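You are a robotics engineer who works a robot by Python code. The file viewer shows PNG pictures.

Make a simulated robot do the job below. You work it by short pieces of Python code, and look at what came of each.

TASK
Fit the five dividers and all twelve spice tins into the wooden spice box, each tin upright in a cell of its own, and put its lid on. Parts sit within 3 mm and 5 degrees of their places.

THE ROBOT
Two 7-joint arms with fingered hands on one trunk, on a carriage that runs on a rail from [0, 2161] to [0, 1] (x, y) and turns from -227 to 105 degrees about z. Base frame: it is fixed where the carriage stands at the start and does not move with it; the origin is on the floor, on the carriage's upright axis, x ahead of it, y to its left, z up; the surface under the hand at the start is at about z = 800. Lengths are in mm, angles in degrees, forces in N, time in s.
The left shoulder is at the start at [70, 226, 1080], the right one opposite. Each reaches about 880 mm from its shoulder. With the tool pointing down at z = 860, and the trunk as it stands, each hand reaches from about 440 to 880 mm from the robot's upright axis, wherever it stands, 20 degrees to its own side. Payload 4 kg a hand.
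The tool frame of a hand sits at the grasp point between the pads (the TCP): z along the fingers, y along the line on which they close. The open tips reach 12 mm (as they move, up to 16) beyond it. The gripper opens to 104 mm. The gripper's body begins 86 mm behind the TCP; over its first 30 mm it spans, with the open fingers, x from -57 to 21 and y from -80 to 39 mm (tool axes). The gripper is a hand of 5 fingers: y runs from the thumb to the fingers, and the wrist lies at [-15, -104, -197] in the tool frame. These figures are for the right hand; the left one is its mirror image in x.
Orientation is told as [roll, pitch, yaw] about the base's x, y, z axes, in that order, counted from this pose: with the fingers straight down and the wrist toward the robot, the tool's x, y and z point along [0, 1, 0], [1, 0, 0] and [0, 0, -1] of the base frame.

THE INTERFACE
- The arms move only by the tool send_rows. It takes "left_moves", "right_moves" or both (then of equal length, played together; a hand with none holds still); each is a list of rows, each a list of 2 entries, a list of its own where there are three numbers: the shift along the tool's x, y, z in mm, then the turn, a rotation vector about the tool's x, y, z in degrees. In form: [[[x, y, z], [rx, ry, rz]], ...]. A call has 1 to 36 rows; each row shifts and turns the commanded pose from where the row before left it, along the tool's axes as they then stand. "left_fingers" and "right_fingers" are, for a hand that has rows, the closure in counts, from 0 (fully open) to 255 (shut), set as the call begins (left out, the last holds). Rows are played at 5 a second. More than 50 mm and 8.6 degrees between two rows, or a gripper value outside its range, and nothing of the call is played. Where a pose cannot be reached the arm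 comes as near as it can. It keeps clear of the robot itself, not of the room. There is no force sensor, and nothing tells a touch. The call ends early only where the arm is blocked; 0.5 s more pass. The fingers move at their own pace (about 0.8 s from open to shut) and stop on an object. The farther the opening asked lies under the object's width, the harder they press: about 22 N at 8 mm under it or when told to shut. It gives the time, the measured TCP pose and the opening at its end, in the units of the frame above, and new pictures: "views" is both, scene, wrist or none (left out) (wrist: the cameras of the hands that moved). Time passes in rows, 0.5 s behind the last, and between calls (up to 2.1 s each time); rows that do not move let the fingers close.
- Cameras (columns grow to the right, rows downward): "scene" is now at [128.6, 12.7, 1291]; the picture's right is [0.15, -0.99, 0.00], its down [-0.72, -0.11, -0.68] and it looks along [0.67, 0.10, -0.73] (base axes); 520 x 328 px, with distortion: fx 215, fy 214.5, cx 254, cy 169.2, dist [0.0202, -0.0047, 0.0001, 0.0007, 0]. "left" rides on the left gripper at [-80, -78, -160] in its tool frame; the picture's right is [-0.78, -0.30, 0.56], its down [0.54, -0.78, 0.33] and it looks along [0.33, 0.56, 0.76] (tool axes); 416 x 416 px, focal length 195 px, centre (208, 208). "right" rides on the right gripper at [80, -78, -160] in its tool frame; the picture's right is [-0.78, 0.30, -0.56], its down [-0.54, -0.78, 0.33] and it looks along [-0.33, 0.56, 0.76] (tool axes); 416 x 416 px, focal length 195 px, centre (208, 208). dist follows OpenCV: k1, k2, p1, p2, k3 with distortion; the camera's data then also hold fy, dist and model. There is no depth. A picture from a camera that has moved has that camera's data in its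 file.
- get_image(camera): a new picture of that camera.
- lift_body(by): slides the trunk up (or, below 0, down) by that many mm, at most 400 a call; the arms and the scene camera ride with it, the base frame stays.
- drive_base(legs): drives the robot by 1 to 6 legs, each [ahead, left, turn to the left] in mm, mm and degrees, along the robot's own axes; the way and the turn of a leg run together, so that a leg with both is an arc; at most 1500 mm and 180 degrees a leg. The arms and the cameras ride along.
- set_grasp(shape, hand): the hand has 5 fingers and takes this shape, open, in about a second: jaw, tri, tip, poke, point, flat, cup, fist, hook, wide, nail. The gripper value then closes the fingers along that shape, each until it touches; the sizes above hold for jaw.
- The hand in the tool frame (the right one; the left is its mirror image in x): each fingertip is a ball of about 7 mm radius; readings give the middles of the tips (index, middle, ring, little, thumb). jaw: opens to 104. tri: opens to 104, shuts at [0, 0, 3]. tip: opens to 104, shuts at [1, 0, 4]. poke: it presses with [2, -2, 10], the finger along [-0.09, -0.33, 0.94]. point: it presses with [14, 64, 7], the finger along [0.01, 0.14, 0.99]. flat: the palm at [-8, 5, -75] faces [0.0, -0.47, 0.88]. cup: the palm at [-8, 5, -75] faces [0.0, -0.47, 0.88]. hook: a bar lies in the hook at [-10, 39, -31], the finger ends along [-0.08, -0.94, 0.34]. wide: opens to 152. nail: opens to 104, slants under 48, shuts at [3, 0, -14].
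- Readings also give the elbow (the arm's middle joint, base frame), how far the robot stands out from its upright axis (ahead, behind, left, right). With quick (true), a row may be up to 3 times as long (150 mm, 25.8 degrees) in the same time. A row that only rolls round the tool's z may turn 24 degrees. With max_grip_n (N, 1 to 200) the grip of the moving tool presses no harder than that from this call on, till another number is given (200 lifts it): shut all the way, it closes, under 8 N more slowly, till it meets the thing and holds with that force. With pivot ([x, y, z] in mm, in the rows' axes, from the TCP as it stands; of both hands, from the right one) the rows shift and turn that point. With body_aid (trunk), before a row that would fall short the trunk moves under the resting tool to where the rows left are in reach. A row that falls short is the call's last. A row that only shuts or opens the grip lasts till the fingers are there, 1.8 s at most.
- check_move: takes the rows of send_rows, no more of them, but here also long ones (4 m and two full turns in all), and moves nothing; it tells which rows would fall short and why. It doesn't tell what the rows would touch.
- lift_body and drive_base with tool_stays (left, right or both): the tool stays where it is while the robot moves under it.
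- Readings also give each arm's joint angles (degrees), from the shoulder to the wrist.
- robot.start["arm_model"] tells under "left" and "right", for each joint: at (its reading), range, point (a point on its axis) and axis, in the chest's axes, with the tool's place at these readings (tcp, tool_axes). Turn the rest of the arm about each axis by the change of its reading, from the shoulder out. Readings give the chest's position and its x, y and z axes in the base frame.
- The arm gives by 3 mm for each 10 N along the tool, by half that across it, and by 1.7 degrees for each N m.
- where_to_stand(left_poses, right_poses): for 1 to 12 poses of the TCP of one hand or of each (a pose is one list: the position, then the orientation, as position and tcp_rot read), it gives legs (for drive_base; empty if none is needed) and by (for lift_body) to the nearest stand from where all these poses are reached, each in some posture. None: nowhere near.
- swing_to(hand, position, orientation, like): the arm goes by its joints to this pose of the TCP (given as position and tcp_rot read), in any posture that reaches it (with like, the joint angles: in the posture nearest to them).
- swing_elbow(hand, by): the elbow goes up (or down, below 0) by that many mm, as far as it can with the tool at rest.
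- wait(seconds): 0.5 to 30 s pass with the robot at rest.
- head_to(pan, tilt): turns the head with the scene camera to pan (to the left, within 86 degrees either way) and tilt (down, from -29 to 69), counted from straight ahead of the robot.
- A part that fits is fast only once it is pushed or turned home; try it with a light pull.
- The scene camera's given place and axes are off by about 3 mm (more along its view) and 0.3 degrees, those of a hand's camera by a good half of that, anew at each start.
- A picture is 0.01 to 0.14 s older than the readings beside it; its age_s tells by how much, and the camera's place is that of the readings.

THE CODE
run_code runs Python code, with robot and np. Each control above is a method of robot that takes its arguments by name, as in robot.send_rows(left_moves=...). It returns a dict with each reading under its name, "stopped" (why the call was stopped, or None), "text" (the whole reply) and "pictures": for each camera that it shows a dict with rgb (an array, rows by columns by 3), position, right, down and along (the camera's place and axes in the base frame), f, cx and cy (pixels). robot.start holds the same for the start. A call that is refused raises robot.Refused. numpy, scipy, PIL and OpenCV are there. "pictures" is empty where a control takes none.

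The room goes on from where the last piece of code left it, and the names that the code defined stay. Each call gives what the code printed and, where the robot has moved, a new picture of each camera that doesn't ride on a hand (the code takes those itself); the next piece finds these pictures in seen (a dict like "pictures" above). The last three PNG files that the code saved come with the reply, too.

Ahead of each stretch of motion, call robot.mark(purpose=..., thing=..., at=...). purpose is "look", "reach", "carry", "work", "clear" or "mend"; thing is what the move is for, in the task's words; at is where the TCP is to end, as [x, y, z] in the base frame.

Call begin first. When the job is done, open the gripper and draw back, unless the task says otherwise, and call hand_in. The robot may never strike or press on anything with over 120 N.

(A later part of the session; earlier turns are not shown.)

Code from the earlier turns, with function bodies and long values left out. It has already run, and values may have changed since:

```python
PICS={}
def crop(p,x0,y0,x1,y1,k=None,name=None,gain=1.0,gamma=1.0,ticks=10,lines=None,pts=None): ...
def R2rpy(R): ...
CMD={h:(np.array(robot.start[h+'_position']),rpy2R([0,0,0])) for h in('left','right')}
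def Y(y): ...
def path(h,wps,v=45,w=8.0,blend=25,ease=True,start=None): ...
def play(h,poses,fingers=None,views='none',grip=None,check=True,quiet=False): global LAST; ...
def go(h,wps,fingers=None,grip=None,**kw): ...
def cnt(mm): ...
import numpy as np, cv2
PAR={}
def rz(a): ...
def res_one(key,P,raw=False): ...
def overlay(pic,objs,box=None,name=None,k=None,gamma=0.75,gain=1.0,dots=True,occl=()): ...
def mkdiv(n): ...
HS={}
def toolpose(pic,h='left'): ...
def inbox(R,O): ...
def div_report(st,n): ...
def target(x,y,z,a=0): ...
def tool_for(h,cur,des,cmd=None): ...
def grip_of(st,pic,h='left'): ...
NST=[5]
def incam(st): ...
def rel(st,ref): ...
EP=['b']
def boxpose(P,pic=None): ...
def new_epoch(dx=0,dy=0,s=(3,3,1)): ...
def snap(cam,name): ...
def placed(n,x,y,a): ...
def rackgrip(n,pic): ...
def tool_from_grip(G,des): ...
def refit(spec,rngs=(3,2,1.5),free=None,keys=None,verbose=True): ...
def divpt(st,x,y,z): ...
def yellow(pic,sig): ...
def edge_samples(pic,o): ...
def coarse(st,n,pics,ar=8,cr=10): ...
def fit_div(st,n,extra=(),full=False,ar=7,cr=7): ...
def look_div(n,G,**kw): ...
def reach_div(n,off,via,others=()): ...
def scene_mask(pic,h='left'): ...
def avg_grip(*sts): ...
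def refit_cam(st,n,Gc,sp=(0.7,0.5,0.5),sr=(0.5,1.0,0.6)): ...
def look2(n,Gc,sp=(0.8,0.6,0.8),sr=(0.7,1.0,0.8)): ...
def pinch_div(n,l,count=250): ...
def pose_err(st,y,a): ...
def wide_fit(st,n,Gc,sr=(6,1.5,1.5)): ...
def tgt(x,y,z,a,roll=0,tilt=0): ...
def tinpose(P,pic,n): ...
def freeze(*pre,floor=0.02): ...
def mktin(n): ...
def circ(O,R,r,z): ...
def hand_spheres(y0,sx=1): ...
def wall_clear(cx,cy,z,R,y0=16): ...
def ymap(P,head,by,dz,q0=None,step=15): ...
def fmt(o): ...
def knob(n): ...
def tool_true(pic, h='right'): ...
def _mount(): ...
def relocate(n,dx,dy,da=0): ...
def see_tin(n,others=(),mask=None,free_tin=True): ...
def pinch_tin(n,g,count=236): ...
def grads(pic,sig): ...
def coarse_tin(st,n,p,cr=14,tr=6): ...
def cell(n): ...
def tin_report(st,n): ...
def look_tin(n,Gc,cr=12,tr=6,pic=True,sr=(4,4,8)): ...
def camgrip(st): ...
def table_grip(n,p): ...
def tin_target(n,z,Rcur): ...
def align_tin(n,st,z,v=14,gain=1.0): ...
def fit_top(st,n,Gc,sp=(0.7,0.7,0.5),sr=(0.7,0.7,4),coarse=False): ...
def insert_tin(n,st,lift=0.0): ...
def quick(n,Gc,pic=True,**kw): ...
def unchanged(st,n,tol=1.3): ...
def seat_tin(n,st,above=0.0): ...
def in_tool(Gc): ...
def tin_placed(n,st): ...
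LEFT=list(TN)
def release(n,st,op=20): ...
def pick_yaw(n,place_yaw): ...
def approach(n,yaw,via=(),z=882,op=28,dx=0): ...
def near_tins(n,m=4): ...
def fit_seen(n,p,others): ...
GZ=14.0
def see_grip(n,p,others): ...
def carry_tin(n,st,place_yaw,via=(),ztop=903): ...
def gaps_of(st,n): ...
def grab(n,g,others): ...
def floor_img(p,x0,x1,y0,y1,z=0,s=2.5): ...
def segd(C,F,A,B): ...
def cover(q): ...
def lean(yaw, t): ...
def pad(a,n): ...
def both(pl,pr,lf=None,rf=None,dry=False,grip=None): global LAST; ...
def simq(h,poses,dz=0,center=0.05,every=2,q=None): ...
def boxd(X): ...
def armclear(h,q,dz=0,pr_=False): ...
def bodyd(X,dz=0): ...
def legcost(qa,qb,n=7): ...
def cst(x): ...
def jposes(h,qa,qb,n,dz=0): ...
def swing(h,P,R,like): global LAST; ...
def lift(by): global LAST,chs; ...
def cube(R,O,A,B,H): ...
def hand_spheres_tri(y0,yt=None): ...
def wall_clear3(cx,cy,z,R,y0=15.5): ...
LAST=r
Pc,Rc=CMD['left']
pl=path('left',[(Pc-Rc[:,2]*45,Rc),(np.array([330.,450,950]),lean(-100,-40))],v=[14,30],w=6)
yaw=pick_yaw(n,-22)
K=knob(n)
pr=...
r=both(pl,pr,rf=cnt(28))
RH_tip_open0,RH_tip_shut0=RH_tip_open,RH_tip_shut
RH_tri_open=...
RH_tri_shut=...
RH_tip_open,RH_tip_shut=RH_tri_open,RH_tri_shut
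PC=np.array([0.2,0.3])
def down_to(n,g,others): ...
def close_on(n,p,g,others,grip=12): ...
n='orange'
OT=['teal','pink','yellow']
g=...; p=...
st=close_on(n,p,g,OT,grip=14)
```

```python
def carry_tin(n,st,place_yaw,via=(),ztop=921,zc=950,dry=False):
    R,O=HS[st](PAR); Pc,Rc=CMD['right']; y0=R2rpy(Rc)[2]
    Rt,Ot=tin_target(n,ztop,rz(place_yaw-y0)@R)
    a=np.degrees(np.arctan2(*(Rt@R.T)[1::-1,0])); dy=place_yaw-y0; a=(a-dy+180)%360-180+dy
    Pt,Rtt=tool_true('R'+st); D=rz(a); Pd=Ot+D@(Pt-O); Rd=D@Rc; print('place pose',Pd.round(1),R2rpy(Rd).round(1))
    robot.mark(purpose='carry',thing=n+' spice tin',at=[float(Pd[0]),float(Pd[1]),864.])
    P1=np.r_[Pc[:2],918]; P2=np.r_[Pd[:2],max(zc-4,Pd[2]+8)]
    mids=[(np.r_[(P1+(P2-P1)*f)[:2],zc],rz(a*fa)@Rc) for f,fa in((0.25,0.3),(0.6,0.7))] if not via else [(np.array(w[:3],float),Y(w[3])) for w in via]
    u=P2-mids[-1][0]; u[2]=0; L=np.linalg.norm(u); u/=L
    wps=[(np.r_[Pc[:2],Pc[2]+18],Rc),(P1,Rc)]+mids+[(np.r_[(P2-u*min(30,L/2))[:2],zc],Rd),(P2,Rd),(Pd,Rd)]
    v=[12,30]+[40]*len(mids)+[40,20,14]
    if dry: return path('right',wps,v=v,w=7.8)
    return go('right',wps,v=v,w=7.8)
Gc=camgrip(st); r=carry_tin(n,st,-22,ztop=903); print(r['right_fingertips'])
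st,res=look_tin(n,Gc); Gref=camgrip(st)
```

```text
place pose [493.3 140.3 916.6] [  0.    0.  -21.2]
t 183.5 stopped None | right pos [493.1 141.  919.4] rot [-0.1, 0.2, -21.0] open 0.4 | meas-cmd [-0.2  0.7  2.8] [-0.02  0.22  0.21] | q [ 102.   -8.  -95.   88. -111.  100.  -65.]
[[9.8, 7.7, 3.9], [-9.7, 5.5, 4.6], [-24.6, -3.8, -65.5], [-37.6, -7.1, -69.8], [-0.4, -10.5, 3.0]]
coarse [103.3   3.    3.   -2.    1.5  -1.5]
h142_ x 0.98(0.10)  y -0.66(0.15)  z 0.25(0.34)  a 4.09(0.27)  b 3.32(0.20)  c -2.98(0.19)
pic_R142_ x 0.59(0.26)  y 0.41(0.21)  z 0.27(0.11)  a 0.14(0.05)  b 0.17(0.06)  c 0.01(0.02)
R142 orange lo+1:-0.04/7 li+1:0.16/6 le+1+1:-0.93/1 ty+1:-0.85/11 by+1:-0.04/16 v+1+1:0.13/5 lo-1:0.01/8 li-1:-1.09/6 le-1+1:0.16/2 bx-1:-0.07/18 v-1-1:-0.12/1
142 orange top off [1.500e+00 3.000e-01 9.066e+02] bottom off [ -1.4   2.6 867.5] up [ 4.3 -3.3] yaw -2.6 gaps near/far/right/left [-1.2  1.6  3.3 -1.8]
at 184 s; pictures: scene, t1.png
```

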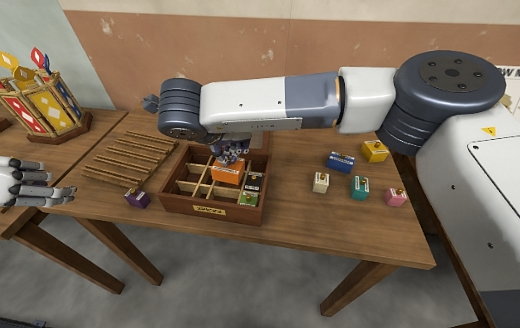

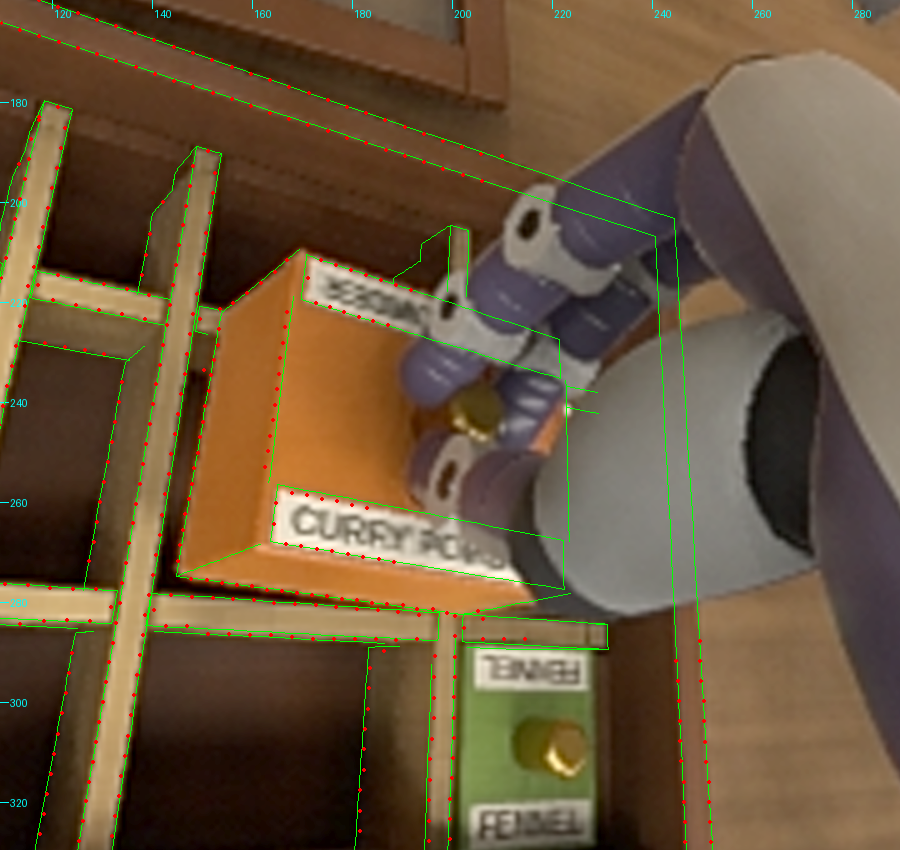

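```python
r=go('right',[align_tin(n,st,890.5,gain=0.85)],v=10,w=3); print(r['right_fingertips'])
st=quick(n,Gref); G=gaps_of(st,n); ok=unchanged(st,n)
if ok and G[0].min()>0.4 and abs(G[2])<1.5:
    st=insert_tin(n,st); print(LAST['right_fingertips']); unchanged(st,n)
```

```text
t 184.6 stopped None | right pos [491.7 138.2 901.2] rot [-1.3, -4.3, -18.4] open 0.4 | meas-cmd [ 0.2 -2.   0.8] [0.17 0.03 0.06] | q [  99.   -9.  -96.   90. -118.  102.  -66.]
[[9.8, 7.7, 3.9], [-8.3, 4.8, 3.7], [-24.6, -3.8, -65.5], [-37.6, -7.1, -69.8], [-0.4, -10.5, 3.0]]
pic_R143_ x 0.57(0.20)  y -0.25(0.17)  z -1.21(0.11)  a 0.24(0.04)  b 0.22(0.05)  c -0.10(0.02)
h143_ x 0.13(0.21)  y 0.20(0.30)  z 0.16(0.41)  a 0.17(0.60)  b -0.13(0.42)  c 0.49(0.39)
R143 orange lo+1:-0.04/7 li+1:0.08/6 le+1+1:-1.06/2 ty+1:-0.80/11 lo-1:0.03/8 li-1:-1.04/6 le-1+1:0.13/2
143 orange top off [-8.0e-01 -6.0e-01  8.9e+02] bottom off [-1.100e+00 -1.000e-01  8.508e+02] up [ 0.5 -0.8] yaw 0.3 gaps near/far/right/left [0.6 2.8 1.7 1.9]
unchanged True 42 0.2
t 185.7 stopped None | right pos [491.4 139.2 891.6] rot [-1.4, -4.4, -18.5] open 0.2 | meas-cmd [-1.2 -1.2  3.2] [ 0.04 -0.04  0.23] | q [  98.   -9.  -97.   90. -118.  102.  -65.]
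pic_R144_ x 1.00(0.19)  y 0.59(0.15)  z 1.38(0.11)  a 0.14(0.04)  b 0.20(0.05)  c -0.01(0.02)
h144_ x 0.30(0.21)  y 0.64(0.28)  z -0.20(0.41)  a -0.17(0.63)  b 0.28(0.43)  c 0.14(0.46)
R144 orange lo+1:-0.09/7 li+1:0.07/6 le+1+1:-1.37/1 ty+1:-0.28/11 lo-1:0.04/8 li-1:-1.00/6 le-1+1:1.31/2
144 orange top off [-1.000e-01 -5.000e-01  8.793e+02] bottom off [-6.000e-01 -1.000e-01  8.401e+02] up [ 0.8 -0.6] yaw 0.4 gaps near/far/right/left [1.  2.2 1.7 1.8]
[[10.6, 5.5, 3.9], [-8.8, 5.4, 4.0], [-24.6, -3.8, -65.5], [-37.6, -7.1, -69.8], [-0.4, -10.5, 3.0]]
unchanged True 41 0.18
at 186 s; pictures: scene, t2.png, t0.png
```

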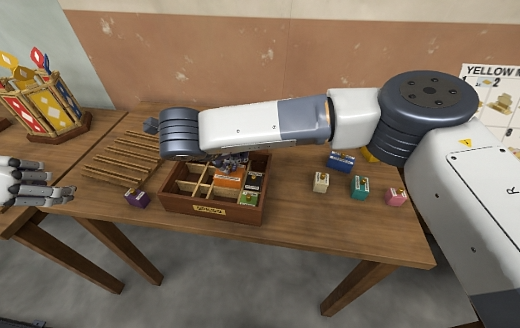

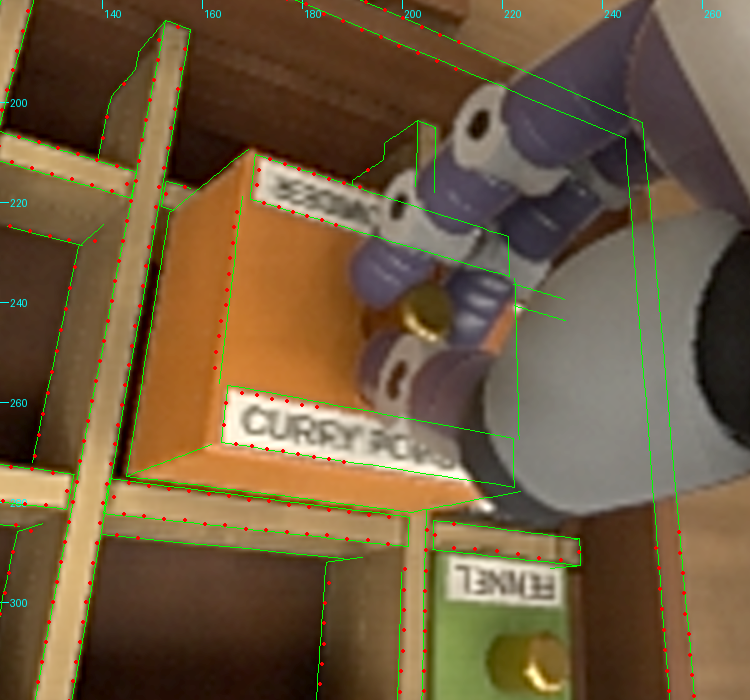

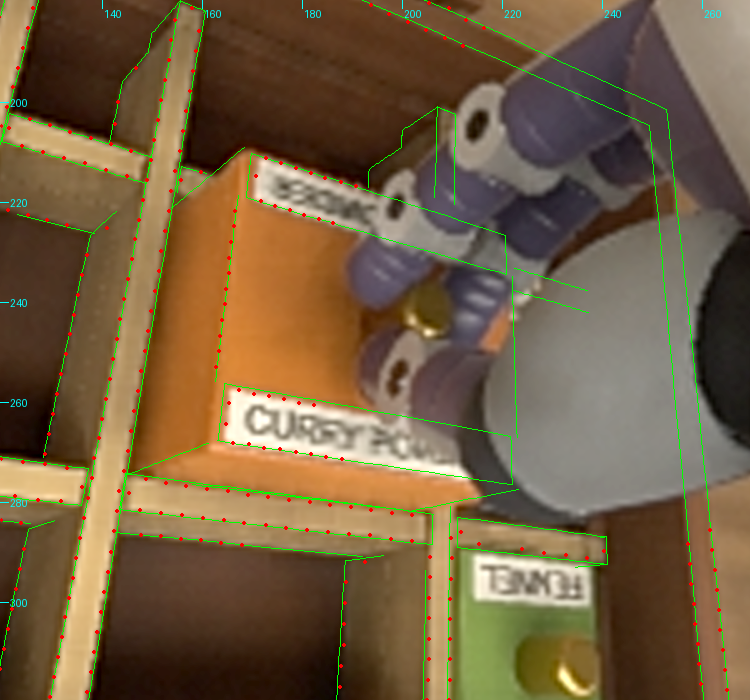

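```python
r=seat_tin(n,st,0.0); print(r['right_fingertips']); st=quick(n,Gref); print(in_tool(Gref),in_tool(camgrip(st)))
for k in ['cream','pink','teal','blue']:
    print(k,'delta',round((PAR[EP[-1]+'_a']-PAR[k+'_a']+90)%180-90))
    print('  pick',{a:round(b) for a,b in sorted(ymap(np.r_[knob(k)[:2],853],0,0,0).items()) if b>3})
    print('  place',{a:round(b) for a,b in sorted(ymap(np.r_[target(*cell(k),864,0)[1]],0,0,0).items()) if b>3})
```

```text
t 187.0 stopped None | right pos [491.6 138.8 865. ] rot [-1.1, -4.5, -18.5] open 0.0 | meas-cmd [-1.  -1.9  5.9] [ 0.29 -0.23  0.25] | q [  93.   -9.  -97.   90. -124.  102.  -65.]
[[10.9, 6.5, 4.7], [-8.8, 5.4, 4.0], [-24.6, -3.8, -65.5], [-37.6, -7.1, -69.8], [0.4, -9.9, 3.0]]
pic_R145_ x -0.09(0.14)  y 0.48(0.11)  z 0.47(0.09)  a 0.14(0.03)  b 0.26(0.04)  c -0.10(0.02)
h145_ x 0.35(0.22)  y 0.78(0.28)  z -0.40(0.42)  a -0.21(0.62)  b 1.14(0.45)  c 1.15(0.41)
R145 orange lo+1:-0.47/7 li+1:0.23/6 le+1+1:-1.56/1 ty+1:-0.52/11 lo-1:0.11/8 li-1:-0.92/6 le-1+1:0.18/2
145 orange top off [ 3.00e-01 -3.00e-01  8.52e+02] bottom off [-8.000e-01  0.000e+00  8.128e+02] up [ 1.6 -0.5] yaw 0.9 gaps near/far/right/left [0.5 2.1 1.5 1.5]
(array([ 0.45055531,  1.24795134, 12.15140553]), array([-1.33404812,  4.82164432])) (array([ 1.31038738,  1.33071473, 12.53881336]), array([-0.79335535,  5.84236144]))
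cream delta -85
  pick {-195: 15, -180: 10, -165: 8, -150: 7, -135: 8, -120: 10, -105: 12, -90: 15, -75: 18, -60: 21, -45: 24, -30: 27, -15: 29, 0: 28, 15: 28, 30: 30, 45: 15}
  place {-90: 4, -75: 7, -60: 11, -45: 15, -30: 20, -15: 25, 0: 30, 15: 35, 30: 39, 45: 36, 60: 10}
pink delta 88
  pick {-195: 9, -180: 7, -165: 7, -150: 7, -135: 8, -120: 10, -105: 11, -90: 13, -75: 15, -60: 17, -45: 21, -30: 22, -15: 21, 0: 23, 15: 26, 30: 4}
  place {-15: 4, 0: 9, 15: 14, 30: 18, 45: 21, 60: 12}
teal delta -83
  pick {-195: 12, -180: 9, -165: 7, -150: 7, -135: 9, -120: 11, -105: 13, -90: 15, -75: 17, -60: 19, -45: 22, -30: 26, -15: 24, 0: 24, 15: 26, 30: 21}
  place {15: 5, 30: 9, 45: 12, 60: 10}
blue delta 15
  pick {-120: 5, -105: 10, -90: 14, -75: 19, -60: 23, -45: 28, -30: 34, -15: 39, 0: 41, 15: 39, 30: 15}
  place {-45: 4, -30: 9, -15: 14, 0: 19, 15: 24, 30: 28, 45: 31, 60: 12}
at 187 s; pictures: scene, t1.png
```

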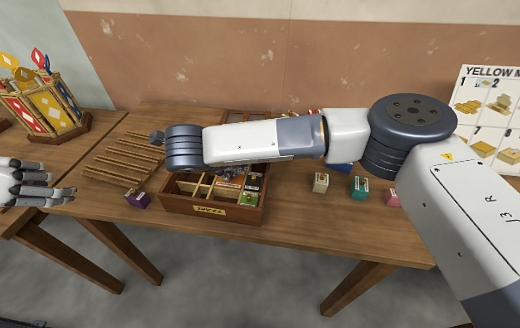

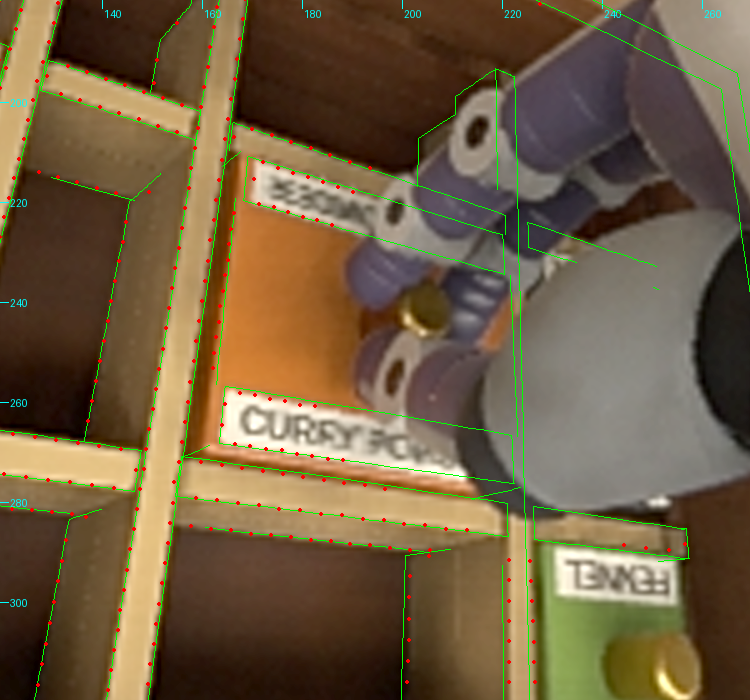

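```python
r=release(n,st,20); print(r['right_fingertips'])
st=quick(n,Gref,sp=(1.5,1.5,2.5),sr=(1,1,4))
for k,ys in(('cream',range(-90,151,15)),('teal',range(-135,91,15))):
    print(k,list(ys))
    for z in(866,870,874):
        print(z,'tri',[round(wall_clear3(*cell(k),z,Y(y),14)) for y in ys],'tip',[round(wall_clear(*cell(k),z,Y(y),15)) for y in ys])
```

```text
t 188.5 stopped None | right pos [492.3 138.9 865.4] rot [-1.3, -4.3, -18.6] open 24.8 | meas-cmd [-0.3 -1.8  6.3] [0.17 0.03 0.13] | q [  93.   -9.  -97.   89. -124.  102.  -65.]
[[8.9, 16.9, 4.0], [-9.0, 16.9, 4.2], [-25.2, -6.2, -55.8], [-37.0, -7.9, -63.2], [0.5, -21.6, 2.9]]
pic_R146_ x 0.33(0.15)  y 0.28(0.12)  z 2.17(0.09)  a 0.28(0.04)  b 0.51(0.05)  c -0.06(0.02)
h146_ x -1.88(0.35)  y 1.35(0.43)  z -0.24(0.93)  a 0.60(0.88)  b 0.57(0.73)  c 1.35(0.42)
R146 orange lo+1:-0.17/7 li+1:0.44/6 le+1+1:0.93/1 ty+1:-0.38/11 lo-1:0.07/10 li-1:-1.13/7 le-1+1:0.13/2
146 orange top off [-1.000e+00  2.000e-01  8.528e+02] bottom off [ -2.    1.2 813.6] up [ 1.4 -1.5] yaw 1.0 gaps near/far/right/left [-0.7  3.2  2.7  0.2]
cream [-90, -75, -60, -45, -30, -15, 0, 15, 30, 45, 60, 75, 90, 105, 120, 135, 150]
866 tri [-9, -10, -10, -9, -11, -11, -12, -13, -13, -10, -5, -1, -2, -1, 1, 1, -2] tip [-8, -5, -2, -6, -10, -11, -10, -8, -4, 1, 0, -2, -3, -2, 0, 1, -3]
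870 tri [-7, -9, -8, -8, -8, -8, -10, -12, -11, -9, -4, 1, 0, 1, 3, 3, 0] tip [-6, -4, -1, -5, -8, -8, -8, -7, -3, 2, 2, 0, -1, 0, 2, 2, -1]
874 tri [-5, -6, -5, -5, -6, -6, -6, -7, -7, -6, -3, 2, 2, 3, 4, 5, 2] tip [-3, -2, 1, -3, -5, -5, -5, -4, -2, 3, 4, 2, 1, 2, 4, 4, 1]
teal [-135, -120, -105, -90, -75, -60, -45, -30, -15, 0, 15, 30, 45, 60, 75, 90]
866 tri [1, 6, 4, 3, 0, -5, -9, -11, -11, -12, -13, -13, -10, -5, -3, -4] tip [1, 5, 3, 2, 3, -2, -6, -10, -11, -10, -8, -4, 1, -1, -3, -2]
870 tri [3, 7, 6, 5, 1, -4, -8, -8, -8, -10, -12, -11, -9, -4, -1, -2] tip [2, 6, 5, 4, 5, -1, -5, -8, -8, -8, -7, -3, 2, 0, -1, -1]
874 tri [5, 8, 8, 7, 2, -2, -5, -6, -6, -6, -7, -7, -6, -3, 0, 0] tip [4, 8, 7, 7, 6, 1, -3, -5, -5, -5, -4, -2, 3, 2, 0, 1]
at 189 s; pictures: scene, t2.png
```

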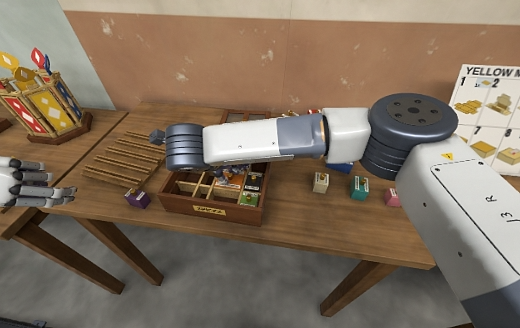

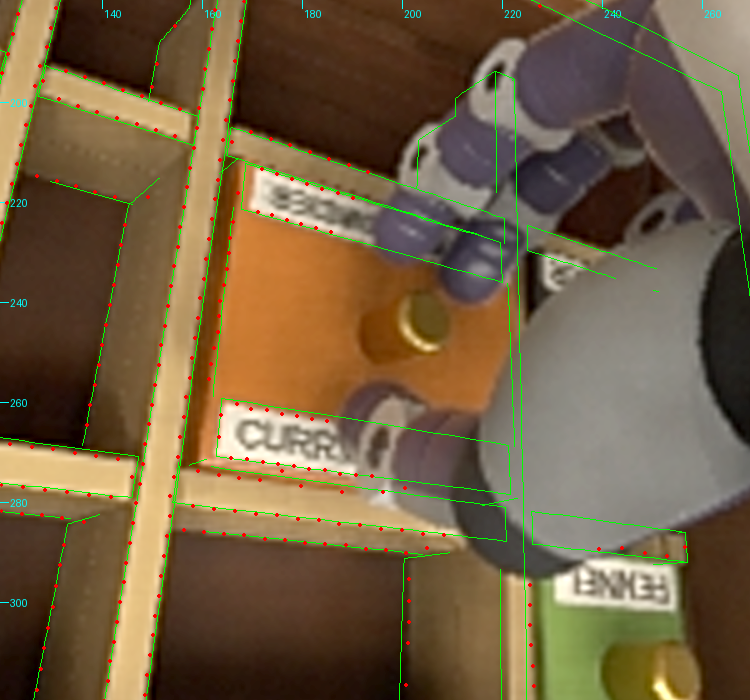

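```python
PAR['purple_x'],PAR['purple_y'],PAR['purple_a']=410.,374.,80.
def plan_stand(head,by,dz,names,verbose=True):
    tot=[]
    for k in names:
        pk=ymap(np.r_[knob(k)[:2],853],head,by,dz); pk2=ymap(np.r_[knob(k)[:2],945],head,by,dz)
        pc=ymap(target(*cell(k),864,0)[1],head,by,dz); pc2=ymap(target(*cell(k),945,0)[1],head,by,dz)
        f=lambda D,y:np.interp(y,sorted(D),[D[a] for a in sorted(D)],left=-9,right=-9) if D else -9
        d=(PAR[EP[-1]+'_a']-PAR[k+'_a']+90)%180-90; opts=[]
        for y in range(-150,150,5):
            for dd in(d,d-180*np.sign(d)):
                m1=min(f(pk,y-dd),f(pk2,y-dd)); m2=min(f(pc,y),f(pc2,y)); cl=wall_clear3(*cell(k),866,Y(y),14.5)
                opts.append((min(m1,m2,12)*1.0+min(cl,8)*1.5-abs(dd)/25,y,round(y-dd),round(m1),round(m2),round(cl)))
        b=max(opts); tot.append(b[0])
        if verbose: print('  ',k,'place',b[1],'pick',b[2],'margins',b[3:5],'wall',b[5])
    return tot
import time; t0=time.time()
for hd,by,dz in[(40,60,0),(45,20,40)]:
    print(hd,by,dz); plan_stand(hd,by,dz,LEFT); print(time.time()-t0)
```

```text
40 60 0
   brown place -50 pick -86 margins (9, 14) wall 8
   purple place -55 pick 27 margins (30, 14) wall 10
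   red place -95 pick 8 margins (14, 9) wall 11
   yellow place -20 pick -4 margins (18, 17) wall 18
   grey place -45 pick -3 margins (18, 13) wall 44
   teal place -85 pick -2 margins (8, 5) wall 3
   pink place -95 pick -183 margins (14, 4) wall 9
   blue place -95 pick -110 margins (17, 4) wall 9
   cream place -150 pick -65 margins (9, 2) wall -3
11.325493335723877
45 20 40
   brown place -50 pick -86 margins (10, 15) wall 8
   purple place -55 pick 27 margins (31, 14) wall 10
   red place -90 pick 13 margins (13, 11) wall 14
   yellow place -20 pick -4 margins (20, 18) wall 18
   grey place -45 pick -3 margins (29, 13) wall 44
   teal place -85 pick -182 margins (19, 6) wall 3
   pink place -95 pick -183 margins (15, 6) wall 9
   blue place -95 pick -110 margins (19, 5) wall 9
   cream place -150 pick -65 margins (8, 6) wall -3
21.555894136428833
at 189 s; pictures: none, as the robot has not moved
```

```python
fmt=lambda D:' '.join('%d:%d'%(a,round(b)) for a,b in sorted(D.items()) if b>1)
for hd,by,dz in[(45,20,40),(40,60,50),(50,100,40),(30,150,30)]:
    print(hd,by,dz)
    for k in['cream','pink','teal']: print('  cell',k,fmt(ymap(target(*cell(k),866,0)[1],hd,by,dz)))
    for k in['cream','pink','red','brown','grey']: print('  pick',k,fmt(ymap(np.r_[knob(k)[:2],853],hd,by,dz)))
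```

```text
45 20 40
  cell cream -195:27 -180:21 -165:16 -150:12 -135:10 -120:8 -105:8 -90:8 -75:8 -60:8 -45:8 -30:8 -15:11 0:8 15:6 30:7 45:9 60:13
  cell pink -195:30 -180:23 -165:17 -150:13 -135:10 -120:9 -105:9 -90:10 -75:12 -60:13 -45:15 -30:16 -15:18 0:21 15:21 30:20 45:21 60:23 75:13
  cell teal -195:30 -180:22 -165:16 -150:11 -135:9 -120:7 -105:8 -90:9 -75:11 -60:13 -45:16 -30:18 -15:21 0:24 15:29 30:27 45:28 60:30 75:17
  pick cream -195:34 -180:33 -165:31 -150:29 -135:27 -120:25 -105:24 -90:18 -75:13 -60:8 -45:4 15:2 30:6 45:10 60:16 75:14 90:12 105:11 120:7
  pick pink -195:25 -180:25 -165:24 -150:24 -135:23 -120:23 -105:20 -90:15 -75:11 -60:8 -45:7 -30:6 -15:2 15:3 30:8 45:11 60:14 75:16 90:13 105:8 120:1
  pick red -90:20 -75:24 -60:29 -45:35 -30:36 -15:39 0:38 15:14
  pick brown -90:16 -75:20 -60:25 -45:31 -30:36 -15:36 0:40 15:30 30:4
  pick grey -105:15 -90:18 -75:22 -60:29 -45:35 -30:41 -15:50 0:30
40 60 50
  cell cream -195:26 -180:20 -165:16 -150:12 -135:10 -120:9 -105:9 -90:9 -75:9 -60:9 -45:9 -30:9 -15:10 0:8 15:7 30:8 45:11 60:15
  cell pink -195:30 -180:23 -165:17 -150:14 -135:11 -120:10 -105:11 -90:12 -75:13 -60:14 -45:16 -30:17 -15:19 0:23 15:20 30:19 45:20 60:23 75:8
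  cell teal -195:30 -180:22 -165:16 -150:12 -135:10 -120:9 -105:9 -90:11 -75:13 -60:15 -45:17 -30:19 -15:22 0:25 15:27 30:26 45:27 60:29 75:13
  pick cream -195:21 -180:14 -165:9 -150:5 -135:2 -75:4 -60:9 -45:5 -30:3 -15:2 0:3 15:5 30:9 45:14 60:18 75:15 90:13 105:12 120:6
  pick pink -195:28 -180:28 -165:28 -150:27 -135:27 -120:26 -105:24 -90:19 -75:15 -60:12 -45:11 -30:11 -15:7 0:7 15:9 30:13 45:15 60:18 75:19 90:14 105:8 120:1
  pick red -90:17 -75:27 -60:33 -45:38 -30:37 -15:41 0:33 15:8
  pick brown -90:16 -75:23 -60:28 -45:34 -30:37 -15:37 0:42 15:26
  pick grey -105:20 -90:23 -75:27 -60:34 -45:36 -30:39 -15:45 0:22
50 100 40
  cell cream -195:25 -180:17 -165:11 -150:6 -135:3 -120:1 -30:3 30:2 45:6 60:11 75:14 90:11 105:9 120:8 135:4
  cell pink -195:29 -180:22 -165:16 -150:12 -135:10 -120:8 -105:8 -90:7 -75:8 -60:8 -45:8 -30:8 -15:10 0:10 15:8 30:8 45:10 60:14 75:3
  cell teal -195:30 -180:23 -165:17 -150:13 -135:11 -120:9 -105:9 -90:9 -75:10 -60:10 -45:11 -30:12 -15:13 0:16 15:14 30:13 45:14 60:17 75:9
  pick cream -195:26 -180:26 -165:26 -150:26 -135:26 -120:25 -105:20 -90:14 -75:9 -60:5 -45:2 -30:1 -15:2 0:4 15:5 30:6 45:9 60:11 75:13 90:14 105:13 120:6
  pick pink -195:25 -180:23 -165:22 -150:20 -135:18 -120:16 -105:13 -90:11 -75:9 -60:6 0:2 15:11 30:17 45:21 60:17 75:12 90:7
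  pick red -105:7 -90:20 -75:24 -60:30 -45:37 -30:45 -15:50 0:28
  pick brown -105:12 -90:16 -75:19 -60:24 -45:31 -30:35 -15:40 0:44 15:21
  pick grey -105:17 -90:21 -75:33 -60:46 -45:42 -30:40 -15:38 0:6
30 150 30
  cell cream -195:20 -180:15 -165:12 -150:9 -135:8 -120:8 -105:8 -90:8 -75:9 -60:9 -45:9 -30:11 -15:9 0:8 15:8 30:10 45:14
  cell pink -195:25 -180:20 -165:15 -150:12 -135:10 -120:10 -105:11 -90:12 -75:14 -60:15 -45:16 -30:18 -15:20 0:18 15:17 30:17 45:19 60:20
  cell teal -195:26 -180:20 -165:15 -150:11 -135:10 -120:9 -105:10 -90:12 -75:14 -60:16 -45:18 -30:20 -15:22 0:25 15:23 30:22 45:24 60:27 75:1
  pick cream -195:10 -180:5 -165:2 -75:5 -60:13 -45:9 -30:8 -15:8 0:10 15:13 30:18 45:15 60:12 75:11 90:11 105:8 120:2
  pick pink -195:27 -180:28 -165:29 -150:28 -135:28 -120:28 -105:28 -90:27 -75:24 -60:22 -45:19 -30:17 -15:15 0:14 15:14 30:16 45:17 60:19 75:21 90:15 105:8
  pick red -75:26 -60:38 -45:42 -30:43 -15:40 0:18
  pick brown -75:26 -60:31 -45:38 -30:40 -15:42 0:36 15:12
  pick grey -90:18 -75:34 -60:40 -45:40 -30:44 -15:28 0:3
at 189 s; pictures: none, as the robot has not moved
```

```python
def approach(n,yaw,via=(),z=882,zmid=None,rise=(28,55)):
    K=knob(n); Pc,Rc=CMD['right']
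    robot.mark(purpose='reach',thing=n+' spice tin',at=[float(K[0]),float(K[1]),853.])
    up=[(Pc+[0,0,h],Rc) for h in rise]
    return path('right',up+[(np.array(w[:3],float),Y(w[3])) for w in via]+[(np.r_[K[:2],zmid or z+28],Y(yaw)),(np.r_[K[:2],z],Y(yaw))],v=[22,35]+[45]*len(via)+[45,22])
n='cream'; yaw=pick_yaw(n,48)-180; print(yaw)
r=play('right',approach(n,yaw,z=905,zmid=920))
r=robot.set_grasp(shape='tip',hand='right'); LAST=r
RH_tip_open,RH_tip_shut=RH_tip_open0,RH_tip_shut0; PC=np.array([0.3,-1.5])
K=knob(n); r=play('right',[(np.r_[K[:2],z],Y(yaw)) for z in(900,891,884,882)],fingers=cnt(28))
OT=['teal','blue','box']; p,g=see_tin(n,OT)
overlay(p,[n]+OT,box=(100,140,300,330),k=5,name='a.png')
```

```text
-46.59988266097179
t 190.9 stopped None | right pos [ 541.1 -110.7  907.2] rot [-0.1, 0.0, -46.4] open 19.9 | meas-cmd [-0.8 -3.2  2.2] [-0.07  0.07  0.2 ] | q [ 108.   24. -106.  106. -107.   99.  -54.]
t 193.2 stopped None | right pos [ 541.4 -106.7  885.7] rot [-0.1, -0.1, -46.4] open 34.6 | meas-cmd [-0.5  0.8  3.7] [-0.14  0.    0.2 ] | q [ 105.   24. -108.  106. -109.   98.  -53.]
R147 knob base in tool [-0.86  0.1  46.37]
cream_ x 542.20(0.19)  y -107.13(0.18)  a 84.81(0.55)  A 34.40(0.16)  B 40.30(0.17)
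pic_R147_ x 0.66(0.32)  y 0.54(0.21)  z 0.95(0.25)  a 0.04(0.06)  b -0.10(0.07)  c 0.05(0.06)
R147 cream tx+1:0.62/8 ty+1:-0.98/1 bx+1:-0.10/7 v+1+1:0.66/2 v+1-1:0.16/2 tx-1:-0.40/5 ty-1:0.15/5
at 193 s; pictures: scene, a.png
```

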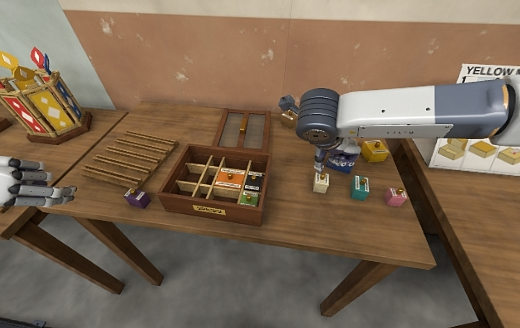

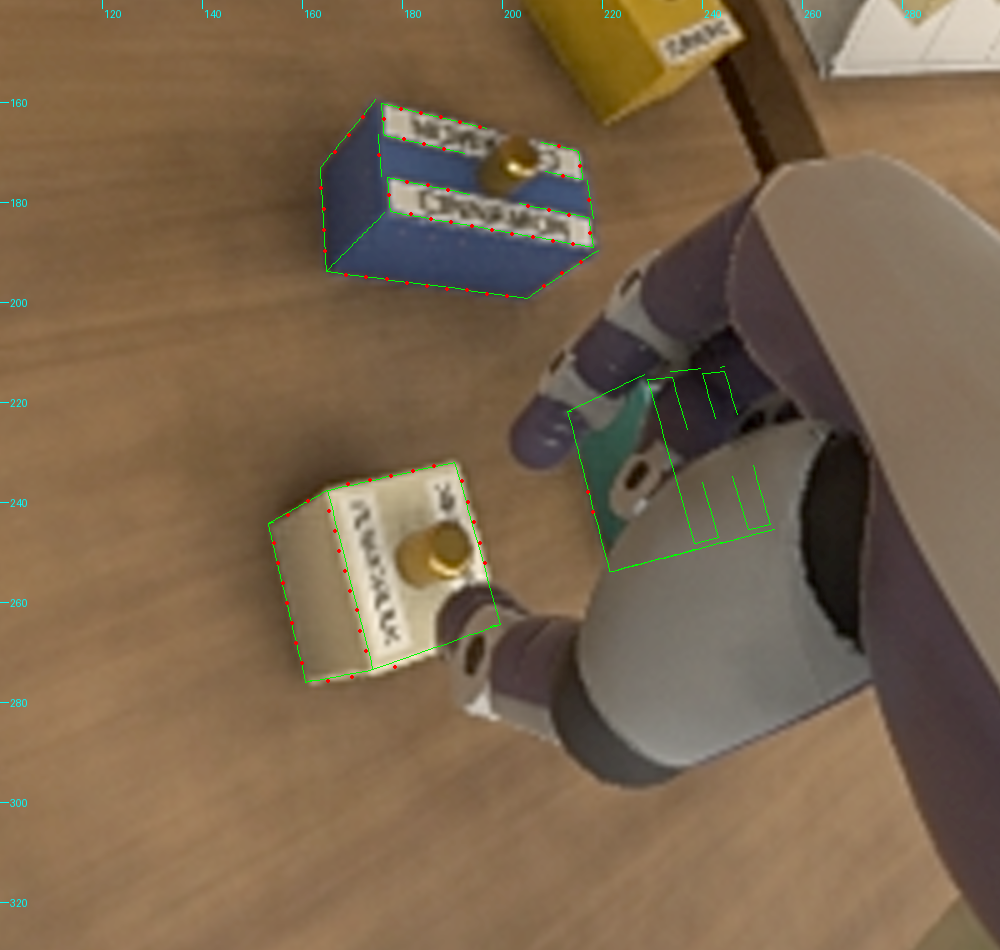

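```python
p,g,ok=down_to(n,g,OT)
if ok: st=close_on(n,p,g,OT,grip=15)
```

```text
t 194.5 stopped None | right pos [ 541.9 -110.5  853.2] rot [-0.1, 0.0, -46.4] open 27.2 | meas-cmd [-0.3 -1.   3. ] [-0.07  0.07  0.2 ] | q [ 102.   23. -110.  106. -112.   96.  -51.]
R148 knob base in tool [ 0.3  -1.87 14.23]
cream_ x 542.03(0.19)  y -106.86(0.19)  a 86.12(0.54)  A 34.40(0.16)  B 40.30(0.17)
pic_R148_ x 0.70(0.31)  y 0.14(0.26)  z 0.35(0.23)  a -0.01(0.06)  b -0.10(0.07)  c 0.04(0.06)
R148 cream tx+1:0.46/7 bx+1:-0.29/8 v+1+1:0.34/3 v+1-1:-0.04/3 tx-1:-0.19/1 ty-1:0.12/5
there True 27
t 195.9 stopped None | right pos [ 541.7 -110.8  853.1] rot [-0.1, 0.0, -46.4] open 8.6 | meas-cmd [-0.5 -1.3  2.9] [-0.07  0.07  0.2 ] | q [ 102.   23. -110.  106. -112.   96.  -51.]
[[1.4, 10.0, 3.8], [-9.3, -3.9, -49.9], [-24.6, -6.5, -58.9], [-35.7, -7.7, -64.5], [0.8, -11.3, 3.0]]
h149_ x -0.68(0.19)  y -1.36(0.13)  z 0.19(0.29)  a 2.43(0.47)  b 1.72(0.31)  c 2.62(0.57)
in tool [array([ 1.4, -0.7, 12.9]), array([3.2, 0.6])]
at 196 s; pictures: scene, b.png, a.png
```

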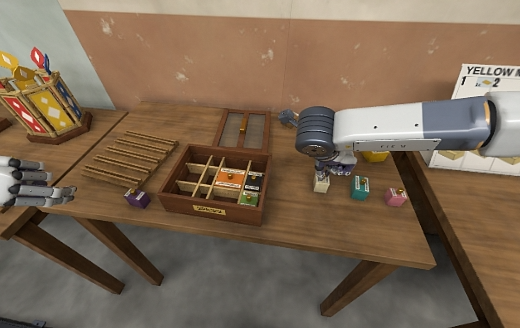

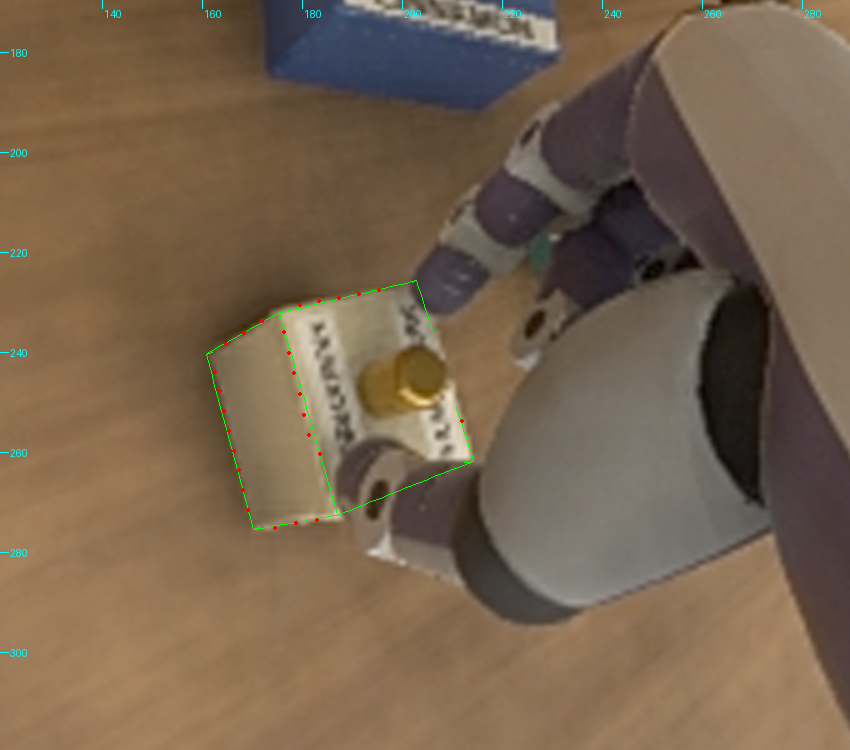

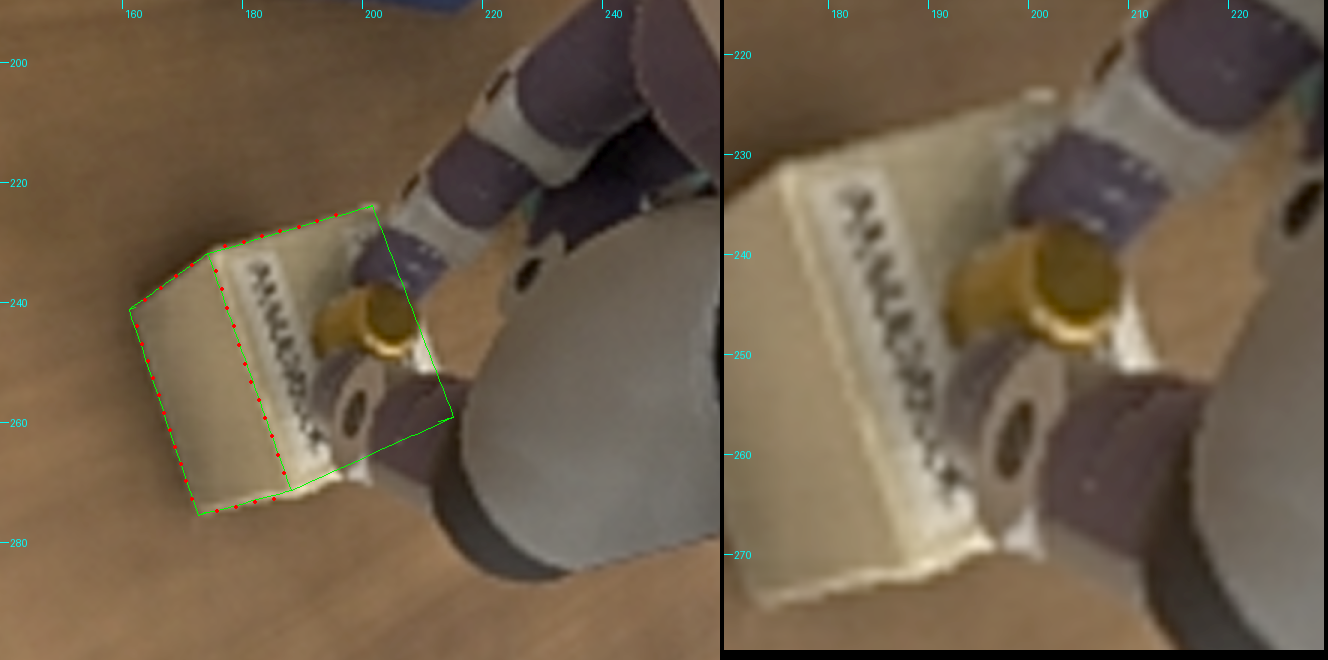

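```python
Gc=camgrip(st); r=carry_tin(n,st,47,ztop=920); print(r['right_fingertips'])
st,res=look_tin(n,Gc,tr=9); Gref=camgrip(st); print(in_tool(Gref))
```

```text
place pose [549.3  73.4 934. ] [ 0.   0.  43.1]
t 200.2 stopped None | right pos [550.   72.7 937.8] rot [0.0, 0.0, 43.0] open 8.2 | meas-cmd [ 0.7 -0.7  3.8] [ 0.    0.   -0.09] | q [ 103.   19.  -97.   96. -101.   56. -139.]
[[1.4, 10.0, 3.8], [-8.0, -2.1, -56.8], [-26.1, -4.1, -66.2], [-37.6, -4.8, -69.7], [0.8, -11.3, 3.0]]
coarse [51.8  0.   3.  -4.  -1.5  0. ]
h150_ x -0.09(0.35)  y -1.07(0.17)  z 0.72(0.72)  a 0.83(0.56)  b -2.08(0.37)  c -0.08(0.54)
pic_R150_ x -1.45(0.27)  y 0.03(0.24)  z 1.29(0.16)  a -0.07(0.05)  b 0.13(0.06)  c -0.08(0.02)
R150 cream tx+1:-0.18/12 bx+1:0.02/11 v+1+1:0.27/4 v+1-1:-0.02/4 ty-1:-0.01/8
150 cream top off [1.50e+00 9.00e-01 9.25e+02] bottom off [  1.   -1.4 885.9] up [0.7 3.4] yaw -0.6 gaps near/far/right/left [2.8 0.8 0.4 3.2]
(array([ 2.14040765,  0.10567367, 12.1973921 ]), array([2.34303196, 2.67823659]))
at 200 s; pictures: scene, t0.png
```

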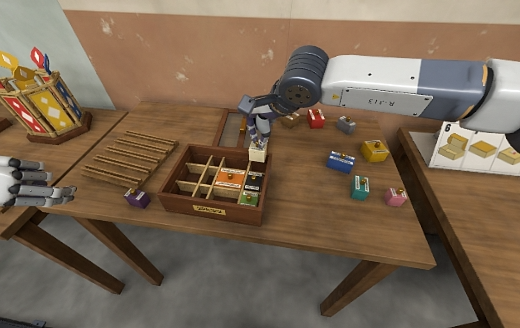

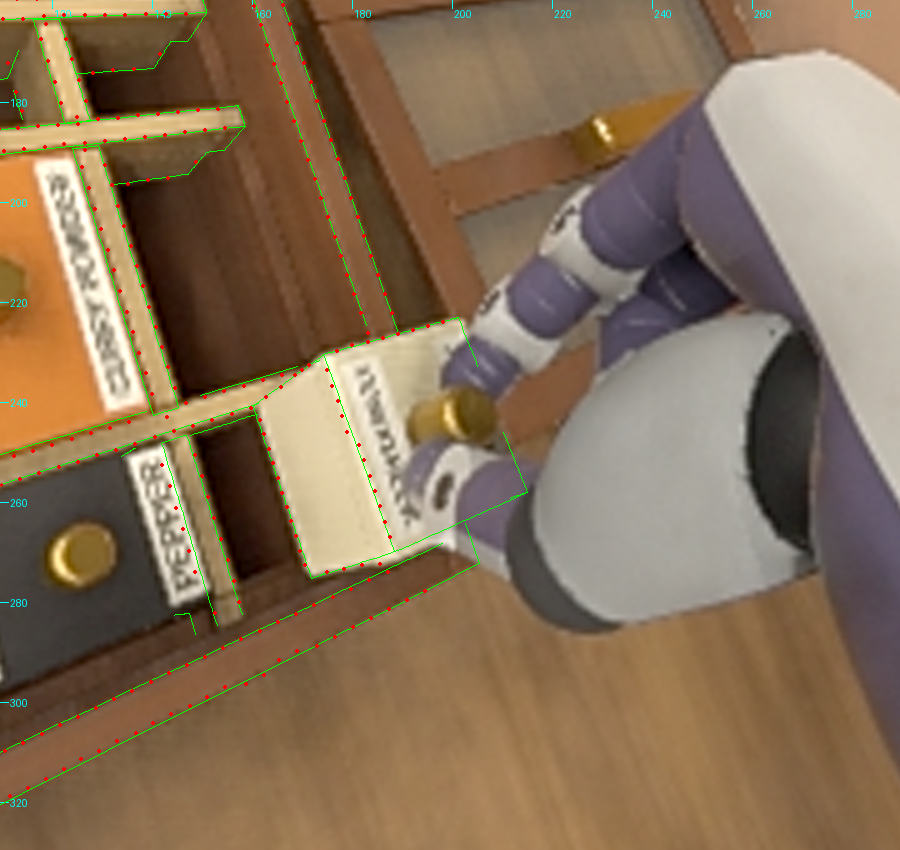

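```python
def lower_to_entry(n,st,gain=0.8):
    z0=HS[st](PAR)[1][2]
    wps=[align_tin(n,st,max(z0-7,897),gain=gain),align_tin(n,st,890.5,gain=gain)] if z0>908 else [align_tin(n,st,890.5,gain=gain)]
    return go('right',wps,v=[8,13][:len(wps)],w=3)
def step_in(n,st,Gref,ming=0.4):
    r=lower_to_entry(n,st); print(r['right_fingertips'])
    st=quick(n,Gref); G=gaps_of(st,n); ok=unchanged(st,n)
    if ok and G[0].min()>ming and abs(G[2])<2 and G[1]>847.5:
        st=insert_tin(n,st); print(LAST['right_fingertips']); unchanged(st,n); return st,True
    print('NOT INSERTED'); return st,False
st,ins=step_in(n,st,Gref)
```

```text
t 201.5 stopped None | right pos [549.   71.  904.7] rot [1.5, -2.0, 43.5] open 8.2 | meas-cmd [ 1.2 -1.4  5.3] [-0.25  0.2  -0.1 ] | q [  99.   20.  -98.   99. -107.   52. -136.]
[[1.4, 10.0, 3.8], [-8.0, -2.1, -56.8], [-26.1, -4.1, -66.2], [-37.6, -4.8, -69.7], [0.8, -11.3, 3.0]]
pic_R151_ x -1.53(0.20)  y 0.41(0.17)  z 1.13(0.15)  a -0.16(0.04)  b -0.02(0.05)  c -0.04(0.02)
h151_ x -0.34(0.31)  y -0.05(0.16)  z 0.10(0.46)  a 0.18(0.68)  b -0.12(0.69)  c 0.16(0.79)
R151 cream tx+1:-0.09/9 ty-1:0.04/7
151 cream top off [ -1.8   0.9 892.1] bottom off [-1.900e+00  1.000e-01  8.529e+02] up [0.2 1.2] yaw 0.1 gaps near/far/right/left [0.  3.9 2.  1.9]
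unchanged True 16 0.11
NOT INSERTED
at 202 s; pictures: scene, t1.png
```

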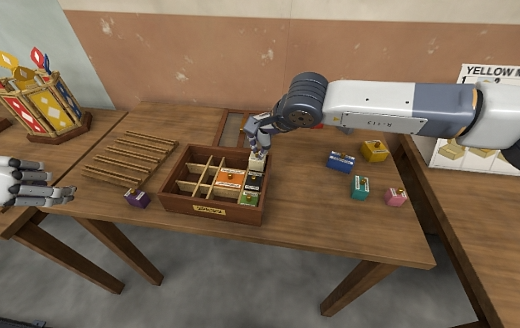

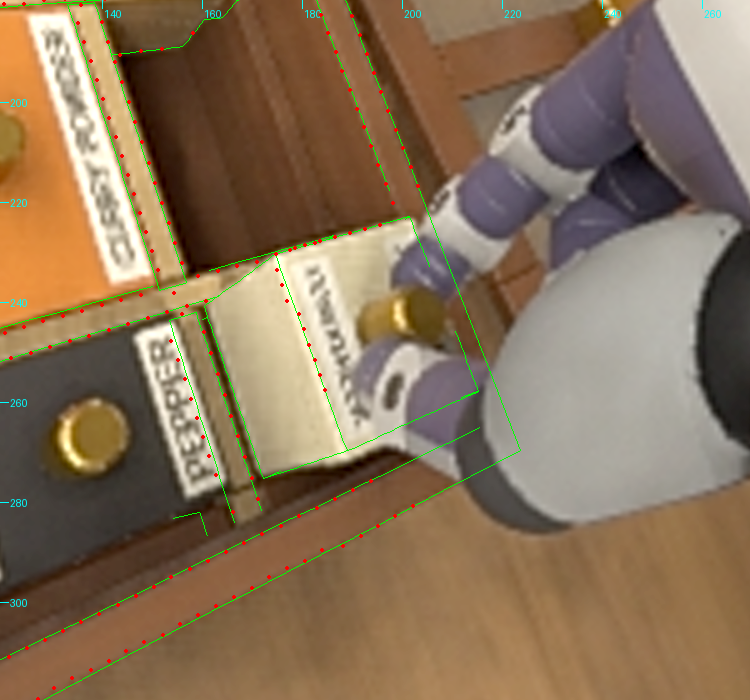

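```python
st=insert_tin(n,st); print(LAST['right_fingertips']); unchanged(st,n)
```

```text
t 202.7 stopped None | right pos [549.8  71.  889.5] rot [1.5, -2.0, 43.5] open 8.2 | meas-cmd [ 0.1 -1.2  4.2] [-0.25  0.2  -0.02] | q [  98.   20.  -99.   99. -109.   51. -135.]
pic_R152_ x -1.12(0.18)  y 0.35(0.16)  z 0.96(0.15)  a -0.16(0.04)  b 0.05(0.05)  c -0.04(0.02)
h152_ x 1.03(0.30)  y 0.13(0.15)  z -0.30(0.46)  a -0.27(0.66)  b 0.26(0.69)  c -0.91(0.60)
R152 cream tx+1:0.08/12 ty-1:-0.00/8
152 cream top off [ -0.9  -0.  876.5] bottom off [-9.000e-01 -7.000e-01  8.373e+02] up [-0.  1.] yaw -0.8 gaps near/far/right/left [0.8 2.6 1.  2.4]
[[1.4, 10.0, 3.8], [-8.0, -2.1, -56.8], [-26.1, -4.1, -66.2], [-37.6, -4.8, -69.7], [0.8, -11.3, 3.0]]
unchanged True 20 0.12
at 203 s; pictures: scene, t2.png
```

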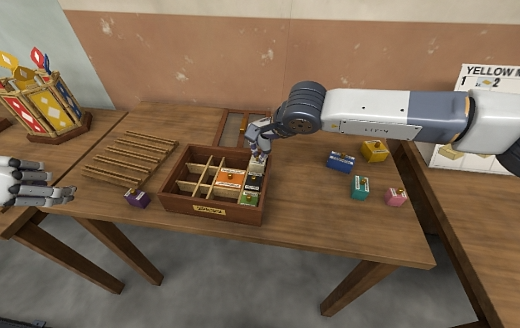

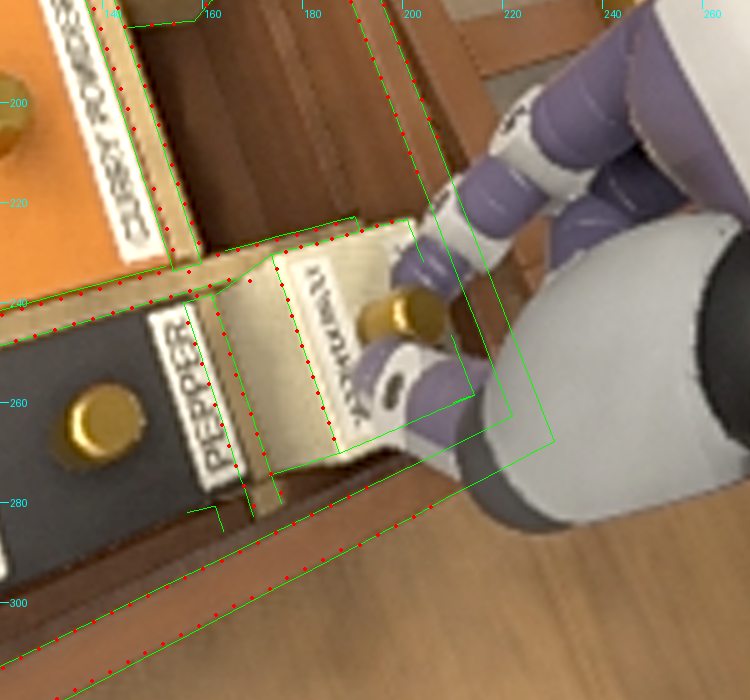

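```python
r=seat_tin(n,st,3.0); print(r['right_fingertips']); st=quick(n,Gref); unchanged(st,n)
```

```text
t 203.9 stopped None | right pos [549.2  71.7 866.4] rot [1.5, -2.0, 43.5] open 7.5 | meas-cmd [-1.1 -0.5  4.6] [-0.25  0.2  -0.02] | q [  96.   20. -101.   99. -112.   49. -134.]
[[1.4, 10.0, 3.8], [-8.0, -2.1, -56.8], [-26.1, -4.1, -66.2], [-37.6, -4.8, -69.7], [0.9, -10.4, 3.1]]
pic_R153_ x -0.56(0.15)  y 0.36(0.13)  z 2.01(0.13)  a -0.22(0.04)  b -0.06(0.04)  c 0.00(0.02)
h153_ x 0.29(0.30)  y 0.15(0.16)  z -0.10(0.46)  a -0.20(0.67)  b 0.12(0.69)  c -1.54(0.66)
R153 cream tx+1:-0.00/12 ty-1:-0.06/7
153 cream top off [-1.200e+00 -1.000e-01  8.543e+02] bottom off [-1.10e+00 -7.00e-01  8.15e+02] up [-0.1  0.9] yaw -1.6 gaps near/far/right/left [0.3 2.5 0.8 2.2]
unchanged True 19 0.07
at 204 s; pictures: scene, t0.png
```

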